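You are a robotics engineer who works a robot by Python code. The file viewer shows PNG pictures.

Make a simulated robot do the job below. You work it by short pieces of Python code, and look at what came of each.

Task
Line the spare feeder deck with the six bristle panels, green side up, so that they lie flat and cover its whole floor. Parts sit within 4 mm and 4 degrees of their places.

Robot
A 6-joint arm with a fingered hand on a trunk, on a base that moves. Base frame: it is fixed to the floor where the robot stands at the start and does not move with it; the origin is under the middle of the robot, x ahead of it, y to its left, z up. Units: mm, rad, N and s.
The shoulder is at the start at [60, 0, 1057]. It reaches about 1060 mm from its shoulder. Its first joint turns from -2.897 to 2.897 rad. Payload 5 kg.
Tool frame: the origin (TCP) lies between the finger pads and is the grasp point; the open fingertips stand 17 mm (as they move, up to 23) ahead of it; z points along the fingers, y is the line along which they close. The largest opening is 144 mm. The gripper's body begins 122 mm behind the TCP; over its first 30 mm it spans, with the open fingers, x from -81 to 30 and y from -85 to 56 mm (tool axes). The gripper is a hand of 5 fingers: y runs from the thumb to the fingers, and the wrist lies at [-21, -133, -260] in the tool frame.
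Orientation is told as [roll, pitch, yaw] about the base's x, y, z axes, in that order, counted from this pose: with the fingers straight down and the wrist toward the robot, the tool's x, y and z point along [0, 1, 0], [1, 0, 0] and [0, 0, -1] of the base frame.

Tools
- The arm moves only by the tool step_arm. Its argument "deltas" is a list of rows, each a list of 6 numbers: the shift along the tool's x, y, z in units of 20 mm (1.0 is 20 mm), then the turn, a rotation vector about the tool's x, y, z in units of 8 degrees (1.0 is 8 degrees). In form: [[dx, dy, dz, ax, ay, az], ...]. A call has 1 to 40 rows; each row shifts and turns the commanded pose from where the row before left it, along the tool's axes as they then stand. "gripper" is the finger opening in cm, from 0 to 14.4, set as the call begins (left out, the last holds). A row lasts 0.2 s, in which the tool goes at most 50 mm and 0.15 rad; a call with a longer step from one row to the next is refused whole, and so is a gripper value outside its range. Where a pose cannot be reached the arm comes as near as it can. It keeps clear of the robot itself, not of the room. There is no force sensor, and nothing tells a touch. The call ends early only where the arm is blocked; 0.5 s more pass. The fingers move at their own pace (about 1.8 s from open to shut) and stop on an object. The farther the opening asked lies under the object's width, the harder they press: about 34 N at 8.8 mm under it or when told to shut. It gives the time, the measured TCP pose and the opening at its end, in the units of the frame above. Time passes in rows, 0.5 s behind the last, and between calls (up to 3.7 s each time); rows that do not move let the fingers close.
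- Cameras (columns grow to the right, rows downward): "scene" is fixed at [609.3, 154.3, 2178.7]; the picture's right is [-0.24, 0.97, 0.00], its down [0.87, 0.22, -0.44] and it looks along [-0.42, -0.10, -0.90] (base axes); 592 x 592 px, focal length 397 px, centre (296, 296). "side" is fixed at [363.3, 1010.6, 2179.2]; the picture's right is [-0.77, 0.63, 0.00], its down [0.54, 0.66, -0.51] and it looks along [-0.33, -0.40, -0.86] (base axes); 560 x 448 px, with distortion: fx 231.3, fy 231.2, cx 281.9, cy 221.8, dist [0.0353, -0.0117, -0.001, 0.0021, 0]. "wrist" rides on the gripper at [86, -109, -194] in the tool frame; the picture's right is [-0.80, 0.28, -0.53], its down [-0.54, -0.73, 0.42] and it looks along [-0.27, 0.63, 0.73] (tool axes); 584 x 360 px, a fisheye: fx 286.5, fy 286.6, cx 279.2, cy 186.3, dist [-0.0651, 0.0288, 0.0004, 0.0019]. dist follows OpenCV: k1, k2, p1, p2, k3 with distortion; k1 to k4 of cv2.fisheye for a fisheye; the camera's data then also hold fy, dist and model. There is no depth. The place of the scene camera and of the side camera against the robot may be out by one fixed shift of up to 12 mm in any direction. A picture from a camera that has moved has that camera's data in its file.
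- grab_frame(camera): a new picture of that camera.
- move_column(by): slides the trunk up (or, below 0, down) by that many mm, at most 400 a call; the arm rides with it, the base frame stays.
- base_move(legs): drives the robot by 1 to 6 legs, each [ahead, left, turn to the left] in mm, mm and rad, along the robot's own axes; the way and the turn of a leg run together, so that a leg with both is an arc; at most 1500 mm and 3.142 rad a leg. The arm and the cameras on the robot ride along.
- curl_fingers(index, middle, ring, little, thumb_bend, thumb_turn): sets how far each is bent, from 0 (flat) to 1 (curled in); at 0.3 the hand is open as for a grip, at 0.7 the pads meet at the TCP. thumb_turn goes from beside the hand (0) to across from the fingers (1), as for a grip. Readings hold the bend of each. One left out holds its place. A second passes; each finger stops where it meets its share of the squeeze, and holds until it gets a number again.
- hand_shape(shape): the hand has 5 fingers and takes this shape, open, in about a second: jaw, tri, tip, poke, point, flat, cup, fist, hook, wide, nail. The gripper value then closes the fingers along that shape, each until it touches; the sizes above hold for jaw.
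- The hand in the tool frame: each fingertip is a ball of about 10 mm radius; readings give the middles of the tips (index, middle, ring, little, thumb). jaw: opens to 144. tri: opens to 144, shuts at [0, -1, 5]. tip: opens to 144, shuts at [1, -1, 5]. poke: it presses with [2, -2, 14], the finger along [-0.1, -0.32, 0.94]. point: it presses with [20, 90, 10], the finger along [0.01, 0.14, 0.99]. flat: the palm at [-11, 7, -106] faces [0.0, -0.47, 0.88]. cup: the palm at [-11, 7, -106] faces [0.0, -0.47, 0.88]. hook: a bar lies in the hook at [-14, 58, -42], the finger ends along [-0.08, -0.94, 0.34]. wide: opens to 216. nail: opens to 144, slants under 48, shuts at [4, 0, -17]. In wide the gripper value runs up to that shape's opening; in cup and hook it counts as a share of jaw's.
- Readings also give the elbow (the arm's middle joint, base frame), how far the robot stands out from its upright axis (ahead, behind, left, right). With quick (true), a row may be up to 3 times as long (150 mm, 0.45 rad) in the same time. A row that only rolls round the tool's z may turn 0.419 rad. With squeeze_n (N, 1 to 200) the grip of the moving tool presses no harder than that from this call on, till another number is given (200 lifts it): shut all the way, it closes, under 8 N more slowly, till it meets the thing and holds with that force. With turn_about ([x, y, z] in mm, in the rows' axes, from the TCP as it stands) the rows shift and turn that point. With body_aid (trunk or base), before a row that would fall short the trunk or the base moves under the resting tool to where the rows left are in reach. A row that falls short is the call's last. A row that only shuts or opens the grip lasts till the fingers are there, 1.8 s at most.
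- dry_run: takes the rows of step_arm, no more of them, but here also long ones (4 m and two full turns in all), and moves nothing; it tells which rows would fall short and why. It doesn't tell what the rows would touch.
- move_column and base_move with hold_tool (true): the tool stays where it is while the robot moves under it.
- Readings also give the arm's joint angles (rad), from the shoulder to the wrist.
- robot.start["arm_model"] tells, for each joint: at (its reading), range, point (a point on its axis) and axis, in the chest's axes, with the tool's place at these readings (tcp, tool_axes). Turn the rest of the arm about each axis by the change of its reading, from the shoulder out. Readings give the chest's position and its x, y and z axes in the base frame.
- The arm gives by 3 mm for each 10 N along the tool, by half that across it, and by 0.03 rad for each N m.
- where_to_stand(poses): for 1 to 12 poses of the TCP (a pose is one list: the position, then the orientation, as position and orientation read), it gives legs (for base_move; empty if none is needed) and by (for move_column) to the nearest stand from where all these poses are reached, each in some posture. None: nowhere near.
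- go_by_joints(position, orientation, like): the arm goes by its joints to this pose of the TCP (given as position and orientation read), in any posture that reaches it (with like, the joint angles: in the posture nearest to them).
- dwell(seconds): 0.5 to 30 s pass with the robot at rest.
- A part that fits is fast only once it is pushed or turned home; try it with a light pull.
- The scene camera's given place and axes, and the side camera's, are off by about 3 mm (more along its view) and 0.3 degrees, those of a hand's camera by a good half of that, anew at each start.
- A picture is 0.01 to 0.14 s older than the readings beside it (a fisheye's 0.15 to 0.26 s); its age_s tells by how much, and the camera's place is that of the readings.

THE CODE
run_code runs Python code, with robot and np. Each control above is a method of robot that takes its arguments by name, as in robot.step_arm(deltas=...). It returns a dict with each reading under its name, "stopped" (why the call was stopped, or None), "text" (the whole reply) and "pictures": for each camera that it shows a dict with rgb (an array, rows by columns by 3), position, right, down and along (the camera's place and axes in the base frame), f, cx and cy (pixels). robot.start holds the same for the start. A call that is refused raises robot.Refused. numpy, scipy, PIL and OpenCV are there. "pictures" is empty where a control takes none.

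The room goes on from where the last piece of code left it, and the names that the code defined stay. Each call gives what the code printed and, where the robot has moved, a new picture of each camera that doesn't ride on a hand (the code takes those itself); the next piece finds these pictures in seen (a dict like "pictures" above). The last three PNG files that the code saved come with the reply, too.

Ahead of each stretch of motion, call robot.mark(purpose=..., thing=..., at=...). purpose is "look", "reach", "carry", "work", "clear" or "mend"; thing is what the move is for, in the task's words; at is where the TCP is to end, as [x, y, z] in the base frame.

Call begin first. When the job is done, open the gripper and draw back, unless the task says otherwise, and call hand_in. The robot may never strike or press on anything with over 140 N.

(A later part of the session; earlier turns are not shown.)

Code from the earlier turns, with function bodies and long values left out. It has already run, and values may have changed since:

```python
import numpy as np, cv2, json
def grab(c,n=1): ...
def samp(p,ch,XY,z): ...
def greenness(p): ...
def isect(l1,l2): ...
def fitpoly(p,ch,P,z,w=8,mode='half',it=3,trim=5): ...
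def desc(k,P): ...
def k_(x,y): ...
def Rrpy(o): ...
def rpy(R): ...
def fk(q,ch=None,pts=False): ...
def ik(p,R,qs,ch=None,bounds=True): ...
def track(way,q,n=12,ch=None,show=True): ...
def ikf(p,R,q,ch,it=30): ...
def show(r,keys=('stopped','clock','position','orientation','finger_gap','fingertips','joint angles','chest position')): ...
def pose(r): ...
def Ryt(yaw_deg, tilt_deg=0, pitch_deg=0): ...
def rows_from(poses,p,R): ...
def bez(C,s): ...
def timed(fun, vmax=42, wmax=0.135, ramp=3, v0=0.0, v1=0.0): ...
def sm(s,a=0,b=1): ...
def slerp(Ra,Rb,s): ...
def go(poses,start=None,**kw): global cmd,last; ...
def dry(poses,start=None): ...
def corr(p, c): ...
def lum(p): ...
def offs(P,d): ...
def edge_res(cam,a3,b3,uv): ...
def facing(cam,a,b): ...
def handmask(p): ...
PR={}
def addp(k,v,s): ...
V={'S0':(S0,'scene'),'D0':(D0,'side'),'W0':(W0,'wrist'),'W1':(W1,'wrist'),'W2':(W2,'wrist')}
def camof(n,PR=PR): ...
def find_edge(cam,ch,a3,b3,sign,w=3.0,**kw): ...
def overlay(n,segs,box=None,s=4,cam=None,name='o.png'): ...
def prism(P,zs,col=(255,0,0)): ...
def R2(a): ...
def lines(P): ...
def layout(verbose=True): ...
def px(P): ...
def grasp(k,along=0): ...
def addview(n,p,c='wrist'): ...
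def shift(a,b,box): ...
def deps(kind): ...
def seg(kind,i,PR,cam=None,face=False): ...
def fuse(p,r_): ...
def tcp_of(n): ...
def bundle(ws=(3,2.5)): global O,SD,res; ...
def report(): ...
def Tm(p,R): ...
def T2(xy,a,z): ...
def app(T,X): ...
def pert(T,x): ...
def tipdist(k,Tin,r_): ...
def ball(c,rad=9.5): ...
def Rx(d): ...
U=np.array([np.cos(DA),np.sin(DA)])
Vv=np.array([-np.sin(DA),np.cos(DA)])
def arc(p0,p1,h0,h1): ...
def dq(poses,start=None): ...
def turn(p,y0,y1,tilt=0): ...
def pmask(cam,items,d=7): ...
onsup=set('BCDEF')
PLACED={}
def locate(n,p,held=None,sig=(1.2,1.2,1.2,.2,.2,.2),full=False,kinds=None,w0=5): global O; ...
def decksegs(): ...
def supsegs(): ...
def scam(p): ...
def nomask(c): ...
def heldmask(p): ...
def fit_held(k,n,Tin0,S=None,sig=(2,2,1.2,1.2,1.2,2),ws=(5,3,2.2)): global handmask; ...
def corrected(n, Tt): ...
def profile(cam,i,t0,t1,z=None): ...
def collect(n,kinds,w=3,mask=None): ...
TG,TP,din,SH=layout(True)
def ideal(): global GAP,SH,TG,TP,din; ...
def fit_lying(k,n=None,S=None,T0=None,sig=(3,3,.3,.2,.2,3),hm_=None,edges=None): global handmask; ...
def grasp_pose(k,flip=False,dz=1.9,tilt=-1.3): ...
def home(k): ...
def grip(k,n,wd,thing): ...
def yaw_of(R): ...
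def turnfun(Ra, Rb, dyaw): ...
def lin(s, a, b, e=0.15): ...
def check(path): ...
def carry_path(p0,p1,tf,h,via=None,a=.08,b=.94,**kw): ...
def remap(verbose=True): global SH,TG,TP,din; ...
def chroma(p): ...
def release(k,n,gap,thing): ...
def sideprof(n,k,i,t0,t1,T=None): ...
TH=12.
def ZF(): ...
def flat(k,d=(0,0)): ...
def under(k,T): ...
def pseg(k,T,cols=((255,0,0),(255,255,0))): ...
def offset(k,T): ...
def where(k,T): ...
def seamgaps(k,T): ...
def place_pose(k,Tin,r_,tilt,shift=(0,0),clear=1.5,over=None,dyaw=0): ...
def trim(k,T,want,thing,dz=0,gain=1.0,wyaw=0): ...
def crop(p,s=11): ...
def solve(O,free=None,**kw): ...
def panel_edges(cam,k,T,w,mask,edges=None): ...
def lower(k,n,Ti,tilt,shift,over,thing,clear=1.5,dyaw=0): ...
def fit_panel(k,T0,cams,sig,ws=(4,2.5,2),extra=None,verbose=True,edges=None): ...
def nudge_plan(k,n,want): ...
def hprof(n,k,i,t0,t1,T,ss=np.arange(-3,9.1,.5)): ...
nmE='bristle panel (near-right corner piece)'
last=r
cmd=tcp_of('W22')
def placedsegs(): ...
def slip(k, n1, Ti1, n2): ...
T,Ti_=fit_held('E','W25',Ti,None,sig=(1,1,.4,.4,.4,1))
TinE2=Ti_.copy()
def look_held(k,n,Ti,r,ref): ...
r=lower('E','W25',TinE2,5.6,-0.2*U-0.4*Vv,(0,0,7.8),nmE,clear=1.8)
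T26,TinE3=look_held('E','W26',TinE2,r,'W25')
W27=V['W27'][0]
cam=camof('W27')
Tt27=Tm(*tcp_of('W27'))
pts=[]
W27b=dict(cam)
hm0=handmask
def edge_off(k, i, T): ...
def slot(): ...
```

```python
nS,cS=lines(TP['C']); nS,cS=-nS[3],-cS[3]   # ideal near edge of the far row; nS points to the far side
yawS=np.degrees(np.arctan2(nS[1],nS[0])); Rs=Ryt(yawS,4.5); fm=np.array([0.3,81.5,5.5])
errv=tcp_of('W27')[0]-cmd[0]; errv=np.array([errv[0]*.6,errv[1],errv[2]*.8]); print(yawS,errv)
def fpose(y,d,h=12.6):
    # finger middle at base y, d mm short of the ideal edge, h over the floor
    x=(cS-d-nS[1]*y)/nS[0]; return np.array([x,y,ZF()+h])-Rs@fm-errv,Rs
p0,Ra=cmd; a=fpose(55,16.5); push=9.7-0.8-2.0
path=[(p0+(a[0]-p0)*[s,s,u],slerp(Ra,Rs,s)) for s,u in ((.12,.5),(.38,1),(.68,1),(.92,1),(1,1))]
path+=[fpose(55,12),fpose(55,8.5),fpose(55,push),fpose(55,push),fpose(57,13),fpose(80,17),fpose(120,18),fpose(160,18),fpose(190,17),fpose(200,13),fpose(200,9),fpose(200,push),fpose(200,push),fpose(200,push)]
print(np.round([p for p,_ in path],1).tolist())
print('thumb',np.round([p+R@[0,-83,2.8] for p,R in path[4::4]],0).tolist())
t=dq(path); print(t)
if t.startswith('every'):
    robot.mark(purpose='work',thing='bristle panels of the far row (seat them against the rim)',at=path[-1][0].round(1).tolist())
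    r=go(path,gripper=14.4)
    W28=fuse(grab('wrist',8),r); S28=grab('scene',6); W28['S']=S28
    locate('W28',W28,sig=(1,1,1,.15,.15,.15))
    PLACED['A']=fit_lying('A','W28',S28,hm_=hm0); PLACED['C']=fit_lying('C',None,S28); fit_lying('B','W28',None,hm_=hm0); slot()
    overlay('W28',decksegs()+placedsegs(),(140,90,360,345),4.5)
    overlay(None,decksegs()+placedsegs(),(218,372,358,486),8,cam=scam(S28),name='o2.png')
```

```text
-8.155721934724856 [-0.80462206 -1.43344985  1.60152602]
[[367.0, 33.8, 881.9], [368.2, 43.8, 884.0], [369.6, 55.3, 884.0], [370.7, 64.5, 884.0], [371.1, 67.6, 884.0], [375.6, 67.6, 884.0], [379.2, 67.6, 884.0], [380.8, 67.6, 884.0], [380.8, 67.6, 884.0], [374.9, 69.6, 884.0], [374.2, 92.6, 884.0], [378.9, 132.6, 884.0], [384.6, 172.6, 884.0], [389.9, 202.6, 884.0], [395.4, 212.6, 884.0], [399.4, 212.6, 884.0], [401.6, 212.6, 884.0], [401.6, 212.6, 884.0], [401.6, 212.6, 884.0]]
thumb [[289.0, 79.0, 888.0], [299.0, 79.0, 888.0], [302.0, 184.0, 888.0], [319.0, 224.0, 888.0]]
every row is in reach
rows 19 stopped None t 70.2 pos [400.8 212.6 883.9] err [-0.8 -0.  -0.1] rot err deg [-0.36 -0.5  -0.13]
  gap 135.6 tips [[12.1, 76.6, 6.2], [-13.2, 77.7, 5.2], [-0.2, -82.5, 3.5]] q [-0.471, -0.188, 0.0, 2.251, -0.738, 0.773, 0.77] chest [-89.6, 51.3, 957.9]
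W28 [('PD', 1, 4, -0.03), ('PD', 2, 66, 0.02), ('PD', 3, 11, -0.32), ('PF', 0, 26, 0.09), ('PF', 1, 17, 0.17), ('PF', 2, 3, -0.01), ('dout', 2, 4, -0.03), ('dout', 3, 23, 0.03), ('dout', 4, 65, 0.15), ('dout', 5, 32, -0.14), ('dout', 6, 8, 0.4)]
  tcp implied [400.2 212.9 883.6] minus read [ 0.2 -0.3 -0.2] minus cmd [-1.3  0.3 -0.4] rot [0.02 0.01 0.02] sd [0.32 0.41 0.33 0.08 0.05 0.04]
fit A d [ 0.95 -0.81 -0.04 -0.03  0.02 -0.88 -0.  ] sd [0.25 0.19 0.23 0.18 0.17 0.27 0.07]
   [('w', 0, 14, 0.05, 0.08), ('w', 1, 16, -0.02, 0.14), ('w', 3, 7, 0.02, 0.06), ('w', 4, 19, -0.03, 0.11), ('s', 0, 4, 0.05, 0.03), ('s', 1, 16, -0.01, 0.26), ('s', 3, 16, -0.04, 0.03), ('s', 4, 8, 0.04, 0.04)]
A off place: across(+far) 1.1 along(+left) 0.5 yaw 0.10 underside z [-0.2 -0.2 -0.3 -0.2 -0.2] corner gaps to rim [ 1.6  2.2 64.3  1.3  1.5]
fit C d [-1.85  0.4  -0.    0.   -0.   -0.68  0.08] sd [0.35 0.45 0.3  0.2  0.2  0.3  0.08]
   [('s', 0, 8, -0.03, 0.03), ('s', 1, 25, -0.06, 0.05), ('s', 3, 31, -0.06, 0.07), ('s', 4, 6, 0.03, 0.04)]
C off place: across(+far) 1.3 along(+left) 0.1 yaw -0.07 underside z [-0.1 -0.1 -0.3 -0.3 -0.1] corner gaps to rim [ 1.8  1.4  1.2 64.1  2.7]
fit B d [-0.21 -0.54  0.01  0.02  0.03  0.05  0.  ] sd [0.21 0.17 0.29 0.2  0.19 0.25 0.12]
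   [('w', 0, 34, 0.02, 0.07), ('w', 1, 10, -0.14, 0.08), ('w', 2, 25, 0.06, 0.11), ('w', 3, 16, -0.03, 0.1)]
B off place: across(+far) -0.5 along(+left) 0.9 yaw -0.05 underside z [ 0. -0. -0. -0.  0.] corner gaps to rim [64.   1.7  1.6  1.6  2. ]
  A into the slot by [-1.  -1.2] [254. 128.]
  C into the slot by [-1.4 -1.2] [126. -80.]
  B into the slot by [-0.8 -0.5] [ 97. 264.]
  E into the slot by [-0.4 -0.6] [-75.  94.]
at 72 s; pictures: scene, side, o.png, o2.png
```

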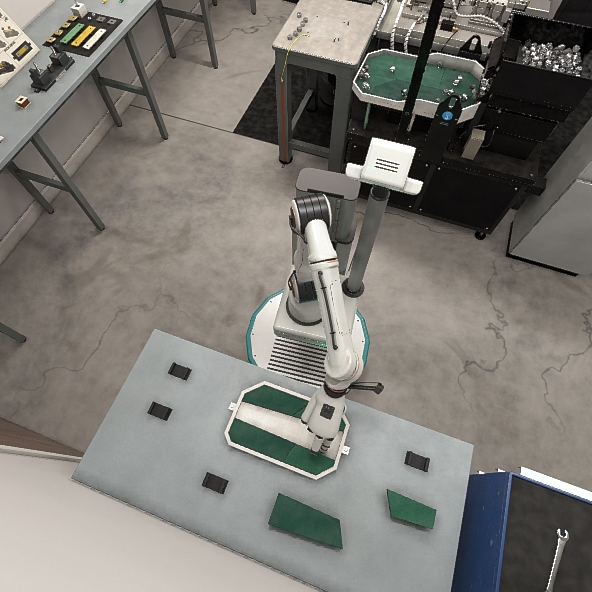

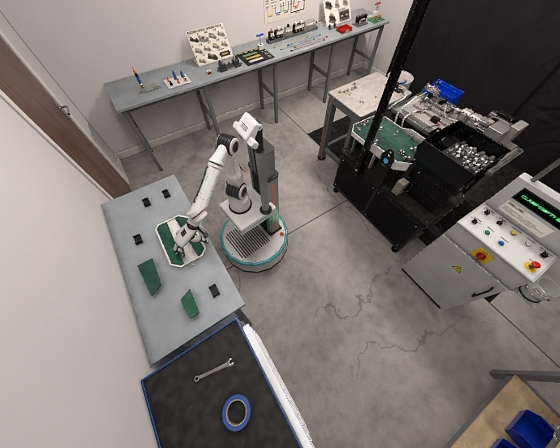

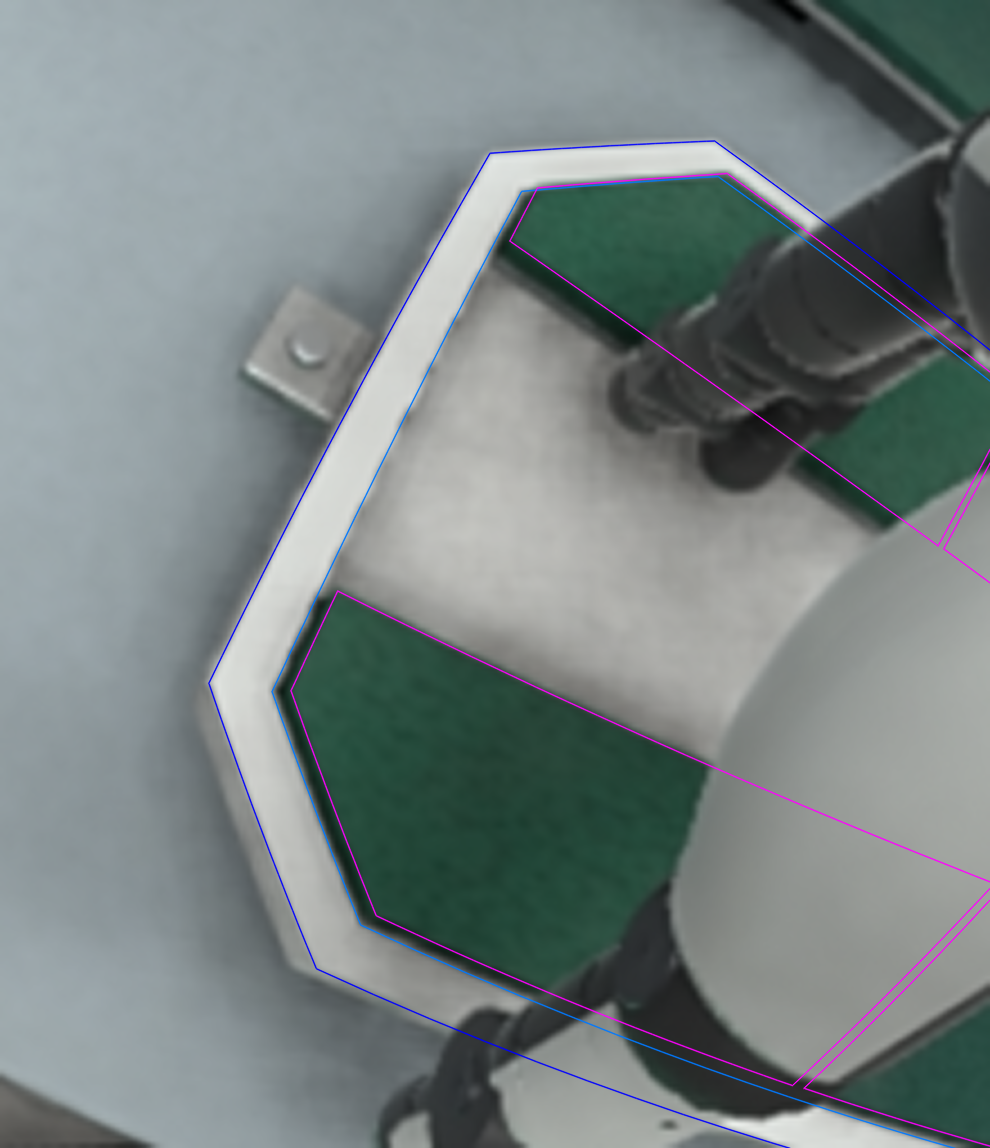

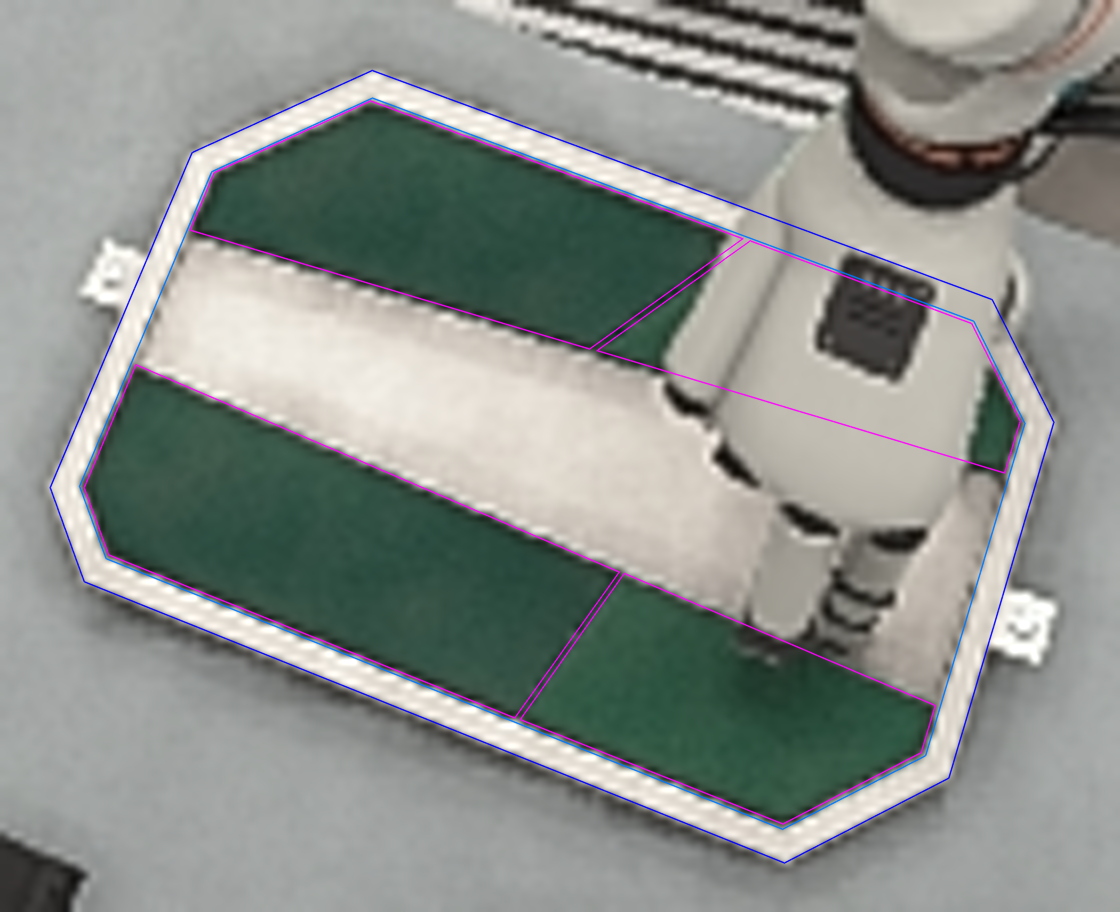

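```python
nmF='bristle panel (middle row, narrow piece)'
p1,Rb,yaw,wd=grasp_pose('F',dz=2.5); p0,Ra=cmd
C_=[p0,p0+[-10,0,30],p0+[-5,10,70],p1+[-30,-60,65],p1+[0,0,55],p1+[0,0,28],p1]
path=timed(lambda s:(bez(C_,s),slerp(Ra,Rb,sm(s,.2,.8))),vmax=42,ramp=4); path+=[path[-1]]*2
if check(path):
    robot.mark(purpose='reach',thing=nmF,at=p1.round(1).tolist())
    r=go(path,gripper=8.4)
    W29=fuse(grab('wrist',8),r); S29=grab('scene',10)
    locate('W29',W29,sig=(1.2,1.2,1.2,.15,.15,.15))
    overlay('W29',supsegs(),(0,0,400,360),3)
    print('panel top in tool',(np.linalg.inv(Tm(*tcp_of('W29')))@home('F'))[:3,3].round(1))
    for k in 'ABCE': fit_lying(k,None,S29)
    overlay(None,decksegs()+placedsegs(),(218,372,358,486),8,cam=scam(S29),name='o2.png')
```

```text
rows 15 wall dist wrist 408 cam 389
[(399, 212, 890, -8), (401, 219, 906, -8), (412, 240, 920, -8), (432, 270, 930, -7), (455, 303, 936, -7), (478, 337, 939, -6), (501, 371, 940, -5), (523, 405, 938, -4), (546, 439, 934, -3), (566, 470, 925, -2), (577, 488, 909, -2), (579, 492, 892, -2), (579, 492, 885, -2), (579, 492, 885, -2), (579, 492, 885, -2)]
every row is in reach
rows 15 stopped None t 77.6 pos [579.3 491.7 884.8] err [-0.5 -1.  -0.7] rot err deg [-0.17  0.05  0.  ]
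  gap 83.5 tips [[12.7, 52.6, 6.1], [-12.9, 51.2, 5.1], [0.1, -52.6, 4.0]] q [-0.742, 0.59, 0.0, 1.286, -0.881, 0.998, 0.829] chest [-90.7, 51.1, 957.9]
W29 [('PF', 0, 22, 0.28), ('PF', 2, 24, 0.05), ('PF', 3, 26, -0.08)]
  tcp implied [579.9 492.8 884.2] minus read [ 1.   0.7 -1.3] minus cmd [ 0.2  0.1 -1.3] rot [0.05 0.02 0.01] sd [0.59 0.55 0.75 0.13 0.13 0.13]
panel top in tool [-0.1 -3.4  1.2]
fit A d [ 0.09  0.1  -0.    0.   -0.    0.07  0.02] sd [0.35 0.56 0.3  0.2  0.2  0.52 0.09]
   [('s', 0, 4, -0.01, 0.04), ('s', 1, 19, -0.0, 0.06), ('s', 3, 16, -0.07, 0.04), ('s', 4, 8, 0.04, 0.04)]
A off place: across(+far) 1.2 along(+left) 0.6 yaw 0.18 underside z [-0.2 -0.2 -0.3 -0.2 -0.2] corner gaps to rim [ 1.5  2.1 64.1  1.2  1.3]
fit B d [-0.45 -0.14 -0.    0.01 -0.01  0.15  0.04] sd [0.36 0.39 0.3  0.2  0.2  0.49 0.07]
   [('s', 0, 25, -0.07, 0.04), ('s', 1, 5, 0.04, 0.01), ('s', 2, 15, -0.09, 0.04), ('s', 3, 13, 0.05, 0.04), ('s', 4, 5, -0.15, 0.22)]
B off place: across(+far) -0.3 along(+left) 0.5 yaw 0.05 underside z [ 0. -0. -0. -0.  0.] corner gaps to rim [64.4  2.1  2.   2.   2.4]
fit C d [-0.03 -0.12 -0.    0.   -0.   -0.01  0.07] sd [0.35 0.46 0.3  0.2  0.2  0.3  0.08]
   [('s', 0, 8, -0.02, 0.03), ('s', 1, 25, -0.05, 0.04), ('s', 3, 31, -0.03, 0.08), ('s', 4, 6, 0.02, 0.06)]
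C off place: across(+far) 1.3 along(+left) 0.2 yaw -0.08 underside z [-0.1 -0.1 -0.3 -0.3 -0.1] corner gaps to rim [ 1.9  1.4  1.1 64.1  2.8]
fit E d [ 0.4   1.08 -0.01  0.   -0.   -0.19  0.06] sd [0.37 0.52 0.3  0.2  0.2  0.34 0.09]
   [('s', 0, 23, -0.02, 0.06), ('s', 1, 9, -0.01, 0.04), ('s', 2, 6, -0.0, 0.02), ('s', 3, 24, -0.14, 0.05)]
E off place: across(+far) -0.2 along(+left) 0.4 yaw -0.14 underside z [-0. -0. -0. -0. -0.] corner gaps to rim [ 2.7  2.3  2.6  2.9 64.7]
at 78 s; pictures: scene, side, o.png, o2.png
```

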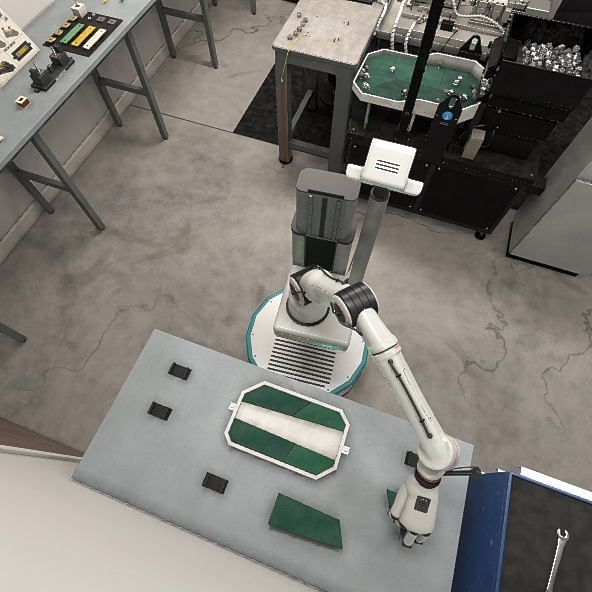

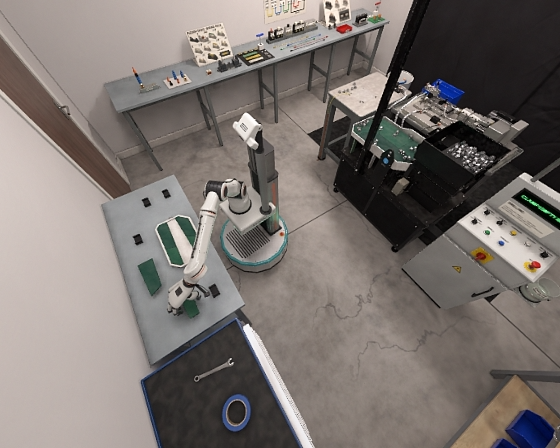

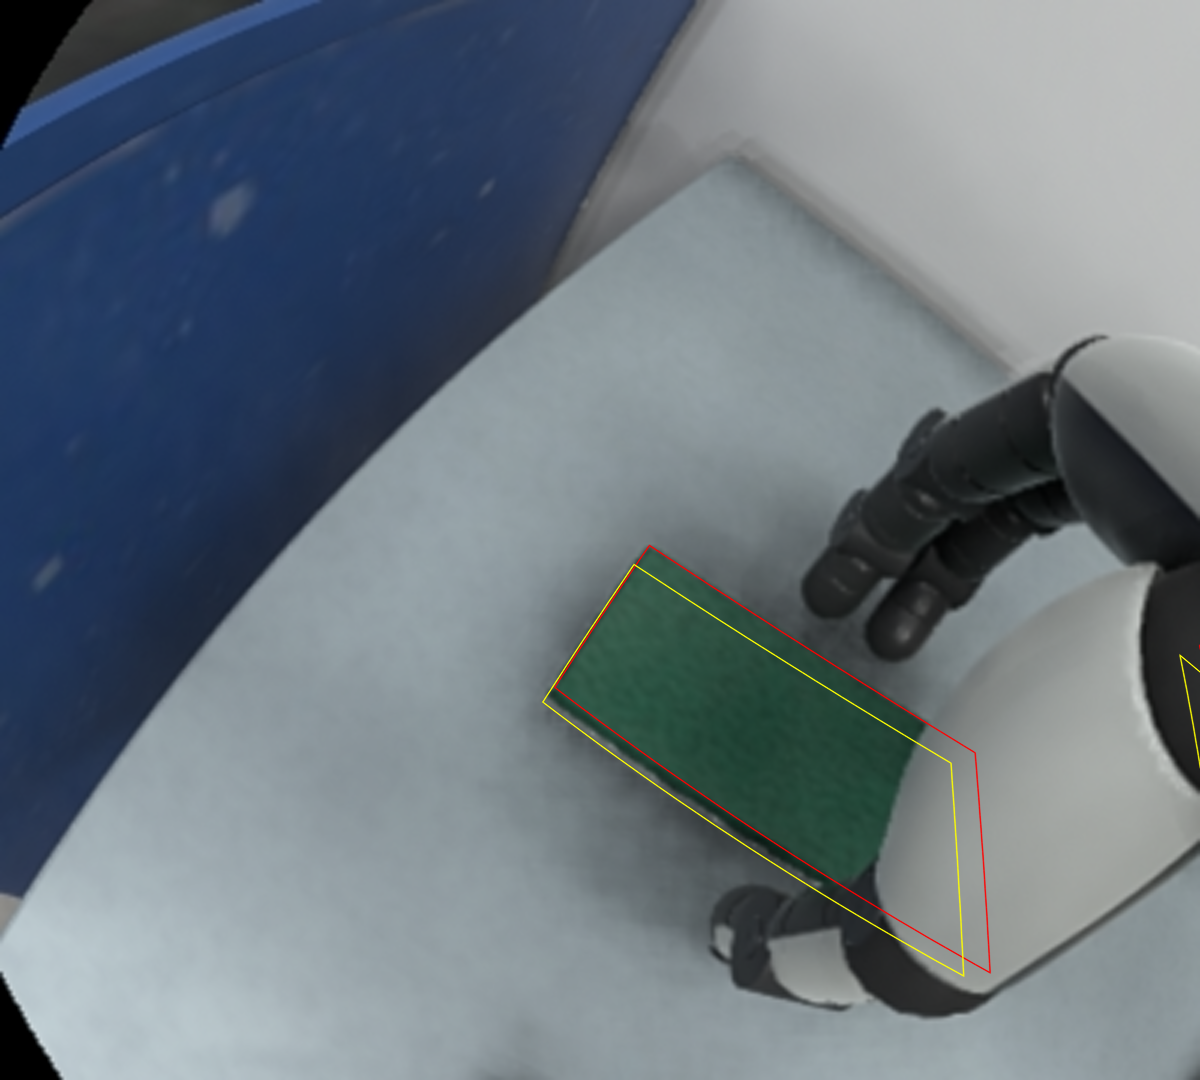

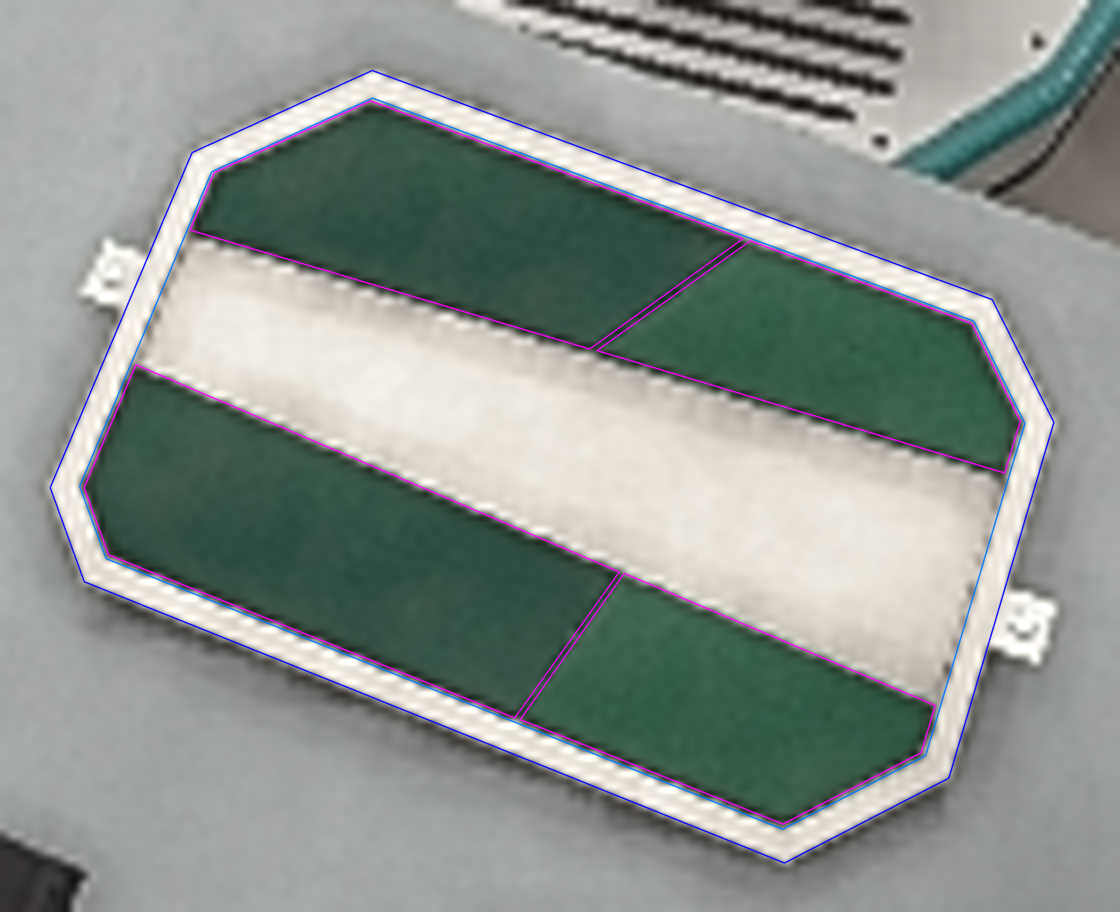

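```python
cmd0=cmd; robot.mark(purpose='reach',thing=nmF,at=(cmd[0]+[0,0,1]).round(1).tolist())
r=go([(cmd0[0]+[0,0,1.0],cmd0[1])]*3,gripper=round((wd-11)/10,2),squeeze_n=12)
W30=fuse(grab('wrist',8),r); onsup.discard('F'); addview('W30',W30)
PR['vW30']=PR['vW29']*0.5
TF,TinF=fit_held('F','W30',np.linalg.inv(Tm(*tcp_of('W30')))@home('F'),None,sig=(3,3,.8,.7,.7,2))
overlay('W30',pseg('F',TF),(140,150,340,345),5)
Tt,Tp=place_pose('F',TinF,last,0,1.1*U-0.3*Vv,over=(TH,TH,TH),clear=1.8)
p0,Ra=cmd; p1=Tt[:3,3]+[0,0,5]; Rb=Tt[:3,:3]; tf=turnfun(Ra,Rb,-180)
path=carry_path(p0,p1,tf,928,via=[(500,330)]); path+=[path[-1]]*2
okF=check(path)
```

```text
rows 3 stopped None t 78.6 pos [577.6 492.9 885.8] err [-2.2  0.2 -0.7] rot err deg [0.   0.1  0.01]
  gap 55.9 tips [[10.9, 36.2, 5.5], [-13.2, 37.4, 6.2], [0.2, -41.4, 3.3]] q [-0.742, 0.59, 0.0, 1.283, -0.881, 1.004, 0.824] chest [-90.6, 51.1, 957.9]
fit F d [-0.17  1.36  0.44  0.11 -0.72  0.75  0.  ] sd [0.43 0.22 0.71 0.59 0.42 0.41 0.12]
   [('w', 0, 36, 0.08, 0.16), ('w', 2, 45, 0.02, 0.09), ('w', 3, 26, -0.01, 0.11)]
  in hand [ 0.7 -2.8  2.3] [-0.72  0.16 -0.74] [(8.72, -2.89), (9.61, -3.49), (10.59, -1.26)]
tip clearances [2.4 1.8 2.5] underside above floor [15.1 15.1 15.1 15.1] tcp [426.5  -7.8 890.6] [ -0.2  -0.5 176.9]
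rows 28 wall dist wrist 233 cam 210
[(579, 492, 895, -2), (578, 490, 917, -2), (572, 477, 927, -9), (567, 465, 928, -17), (561, 452, 928, -26), (554, 436, 928, -34), (546, 417, 928, -42), (539, 398, 928, -50), (531, 377, 928, -58), (524, 356, 928, -67), (517, 334, 928, -75), (509, 311, 928, -83), (502, 288, 928, -91), (494, 264, 928, -99), (487, 238, 928, -108), (480, 212, 928, -116), (473, 186, 928, -124), (465, 158, 928, -132), (458, 130, 928, -141), (451, 100, 928, -149), (444, 72, 928, -157), (439, 48, 928, -165), (434, 26, 927, -173), (429, 3, 922, 178), (426, -7, 904, 176), (426, -7, 895, 176), (426, -7, 895, 176), (426, -7, 895, 176)]
every row is in reach
at 79 s; pictures: scene, side, o.png
```

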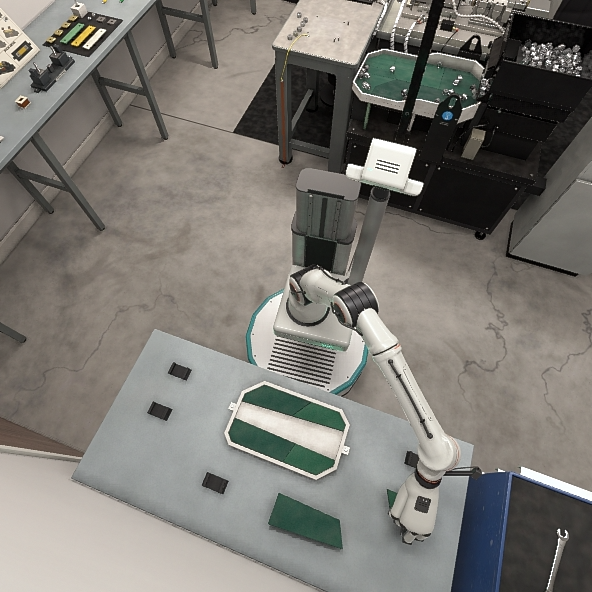

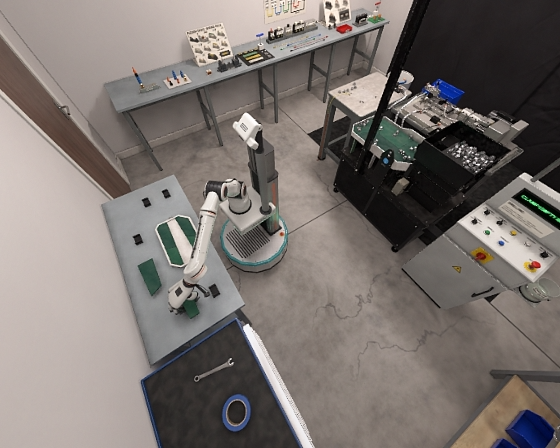

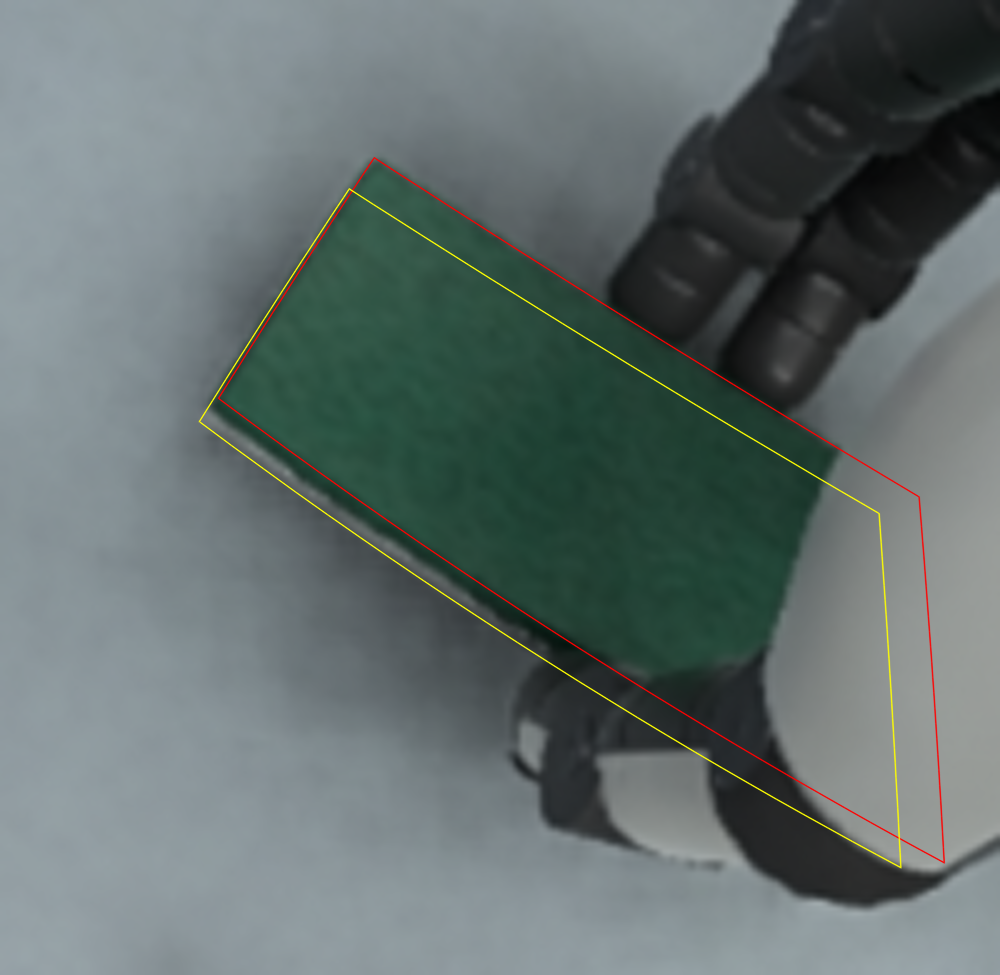

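```python
d=robot.dry_run(deltas=[[0]*6]); print(d['text']); print(np.round([pose(last)[0]+pose(last)[1]@t for t in last['fingertips']],0).tolist())
W30b=grab('wrist',8); print(W30b['age_s'],W30['age_s'],shift(W30,W30b,(245,285,300,330)),shift(W30,W30b,(262,175,315,215)),shift(W30,W30b,(175,175,240,260)))
```

```text
every row is in reach
fingertips at the last pose, as now bent (base frame): [[616.0, 503.0, 880.0], [616.0, 478.0, 880.0], [566.0, 458.0, 966.0], [564.0, 441.0, 975.0], [538.0, 494.0, 881.0]]
[[614.0, 502.0, 881.0], [615.0, 478.0, 880.0], [564.0, 458.0, 967.0], [563.0, 442.0, 976.0], [536.0, 495.0, 882.0]]
0.258 0.258 [-0. -0.] [0. 0.] [-0.01 -0.01]
at 79 s; pictures: scene, side
```

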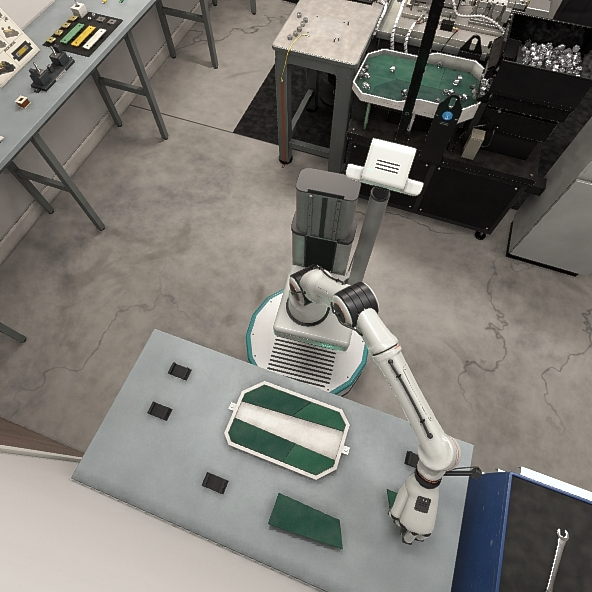

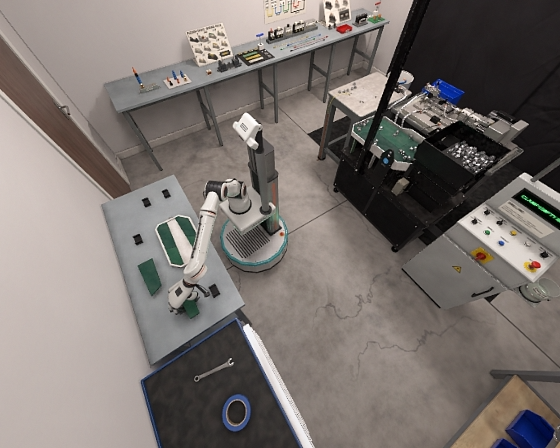

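```python
r=go([cmd]*2)
W31=fuse(grab('wrist',8),r); addview('W31',W31); PR['vW31']=PR['vW29']*0.5
TF,TinF=fit_held('F','W31',np.linalg.inv(Tm(*tcp_of('W31')))@home('F'),None,sig=(3,3,.8,.7,.7,2))
overlay('W31',pseg('F',TF),(140,150,340,345),5)
```

```text
rows 2 stopped None t 79.3 pos [577.7 493.  885.9] err [-2.1  0.3 -0.6] rot err deg [0.   0.1  0.01]
  gap 53.6 tips [[10.9, 36.2, 5.5], [-12.3, 36.1, 4.7], [0.4, -40.1, 3.5]] q [-0.742, 0.59, 0.0, 1.283, -0.881, 1.002, 0.824] chest [-90.6, 51.1, 957.9]
fit F d [-0.62  1.55  0.52  0.13 -0.88  0.46  0.  ] sd [0.43 0.22 0.71 0.6  0.42 0.42 0.12]
   [('w', 0, 35, 0.05, 0.22), ('w', 2, 45, 0.08, 0.26), ('w', 3, 26, -0.01, 0.16)]
  in hand [ 0.8 -3.3  2.4] [-0.87  0.18 -0.45] [(9.15, -2.97), (8.86, -2.08), (8.8, -1.34)]
at 79 s; pictures: scene, side, o.png
```

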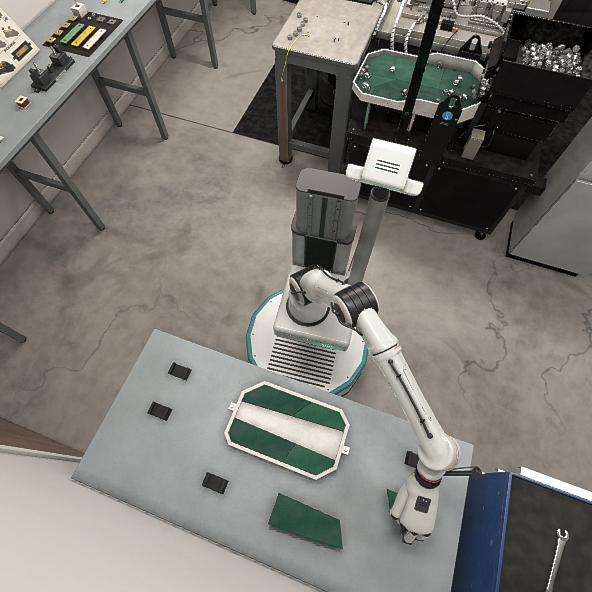

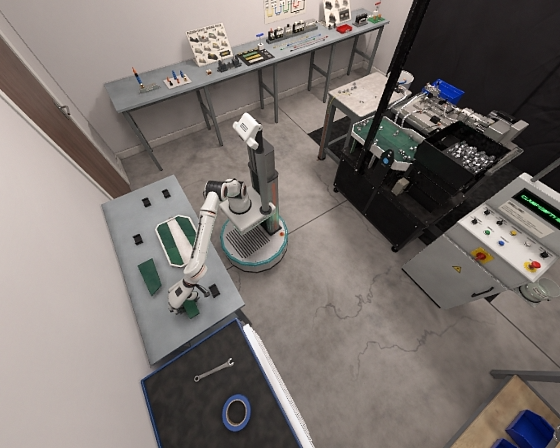

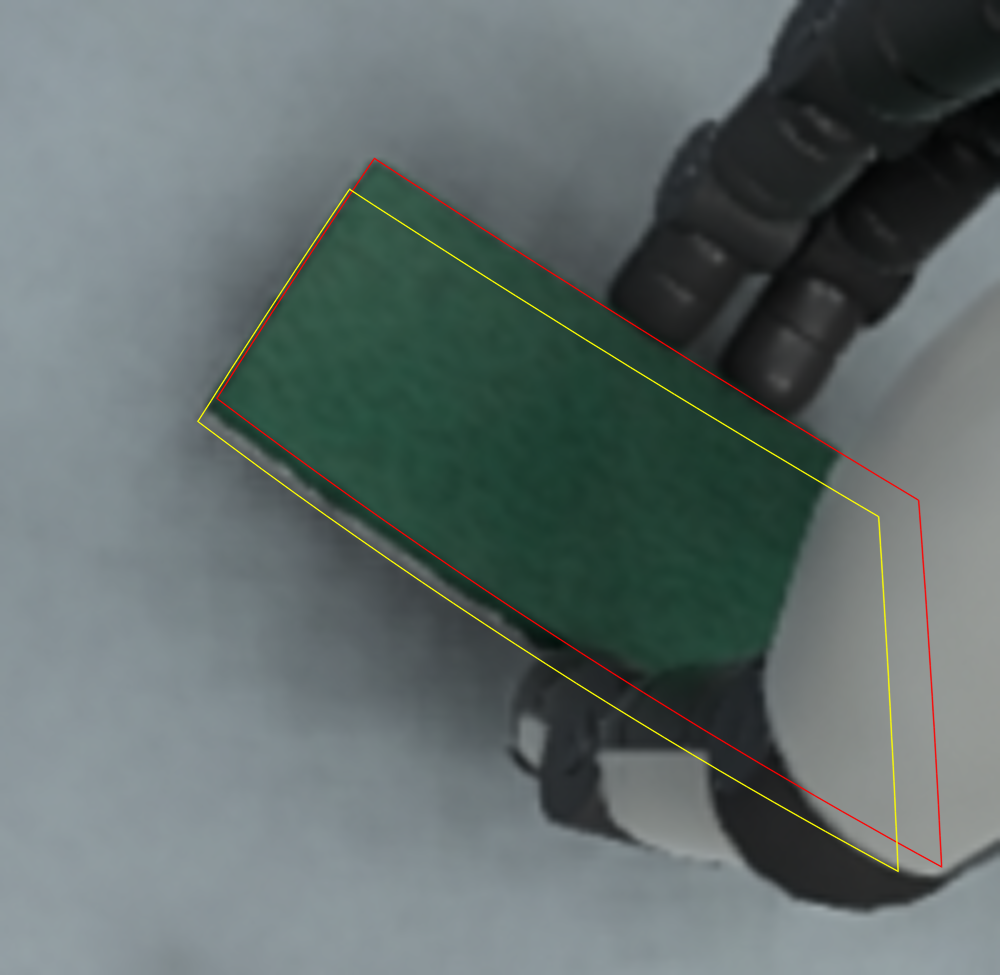

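```python
for k,(a,b,c) in {'A':(1.15,0.55,0.1),'B':(-0.55,0.5,-0.05),'C':(1.3,0.15,-0.07),'E':(-0.4,-0.4,0.0)}.items(): PLACED[k]=T2(TG[k][0]+a*U+b*Vv,TG[k][1]+np.radians(c),ZF()+TH)
Tt,Tp=place_pose('F',TinF,last,0,1.1*U-0.3*Vv,over=(TH,TH,TH),clear=1.8)
p0,Ra=cmd; p1=Tt[:3,3]+[0,0,6]; Rb=Tt[:3,:3]; tf=turnfun(Ra,Rb,-180)
path=carry_path(p0,p1,tf,928,via=[(500,330)]); path+=[path[-1]]*2
if check(path):
    robot.mark(purpose='carry',thing=nmF,at=Tt[:3,3].round(1).tolist())
    r=go(path)
    T32,TinF2=look_held('F','W32',TinF,r,'W31')
    overlay('W32',decksegs()+pseg('F',T32)+placedsegs(),(120,100,360,345),5)
    overlay(None,decksegs()+pseg('F',T32),(218,372,358,486),8,cam=scam(V['W32'][0]['S']),name='o2.png')
```

```text
tip clearances [1.8 2.7 1.9] underside above floor [14.6 14.6 14.6 14.6] tcp [426.   -7.7 890.1] [ -0.2  -0.3 177.2]
rows 28 wall dist wrist 234 cam 210
[(579, 492, 895, -2), (578, 490, 917, -2), (572, 477, 927, -9), (567, 465, 928, -17), (561, 452, 928, -26), (554, 436, 928, -34), (546, 417, 928, -42), (539, 398, 928, -50), (531, 377, 928, -58), (524, 356, 928, -67), (516, 334, 928, -75), (509, 312, 928, -83), (502, 288, 928, -91), (494, 264, 928, -99), (487, 239, 928, -107), (480, 213, 928, -116), (472, 186, 928, -124), (465, 158, 928, -132), (458, 130, 928, -140), (451, 101, 928, -148), (444, 73, 928, -157), (438, 48, 928, -165), (433, 26, 927, -173), (428, 4, 922, 179), (426, -7, 905, 177), (426, -7, 896, 177), (426, -7, 896, 177), (426, -7, 896, 177)]
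every row is in reach
rows 28 stopped None t 85.5 pos [425.8  -8.  896.4] err [-0.2 -0.3  0.3] rot err deg [-0.27  0.33  0.21]
  gap 52.6 tips [[12.8, 36.2, 6.0], [-12.4, 36.9, 5.8], [0.3, -38.8, 4.5]] q [0.068, 0.461, 0.0, 1.449, -0.939, 2.416, 2.196] chest [-88.0, 50.9, 956.8]
W32 [('dout', 0, 69, -0.02), ('dout', 1, 24, 0.13), ('dout', 2, 13, -0.02), ('dout', 7, 31, -0.02)]
  tcp implied [424.6  -8.2 897.6] minus read [-0.1  0.   0.2] minus cmd [-1.5 -0.5  1.5] rot [ 0.02 -0.01  0.07] sd [0.55 0.57 0.26 0.11 0.12 0.11]
slip [-0.11  0.06  0.03 -0.09  0.32  0.14] corr 0.94 px [0.15 0.15]
F off place: across(+far) -0.2 along(+left) -1.0 yaw 0.43 underside z [22.4 21.8 21.9 22.4] corner gaps to rim [ 1.8 69.7 69.3  1.4]
   least gaps to neighbours {'C': 2.4, 'E': 1.4}
fit F d [ 0.11  0.19  0.19  0.3   0.03 -0.15 -0.16] sd [0.33 0.2  0.52 0.51 0.36 0.36 0.1 ]
   [('w', 0, 33, 0.02, 0.11), ('w', 2, 41, 0.02, 0.34), ('w', 3, 26, -0.14, 0.12), ('s', 1, 3, 0.3, 0.08), ('s', 3, 3, 0.22, 0.1)]
  in hand [ 1.1 -3.3  2.1] [0.04 0.3  0.16] [(9.2, -3.49), (9.7, -3.09), (7.44, -2.78)]
F off place: across(+far) -0.2 along(+left) -1.3 yaw 0.28 underside z [23.  21.6 21.8 22.9] corner gaps to rim [ 1.4 69.6 69.4  1.2]
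at 86 s; pictures: scene, side, o.png, o2.png
```

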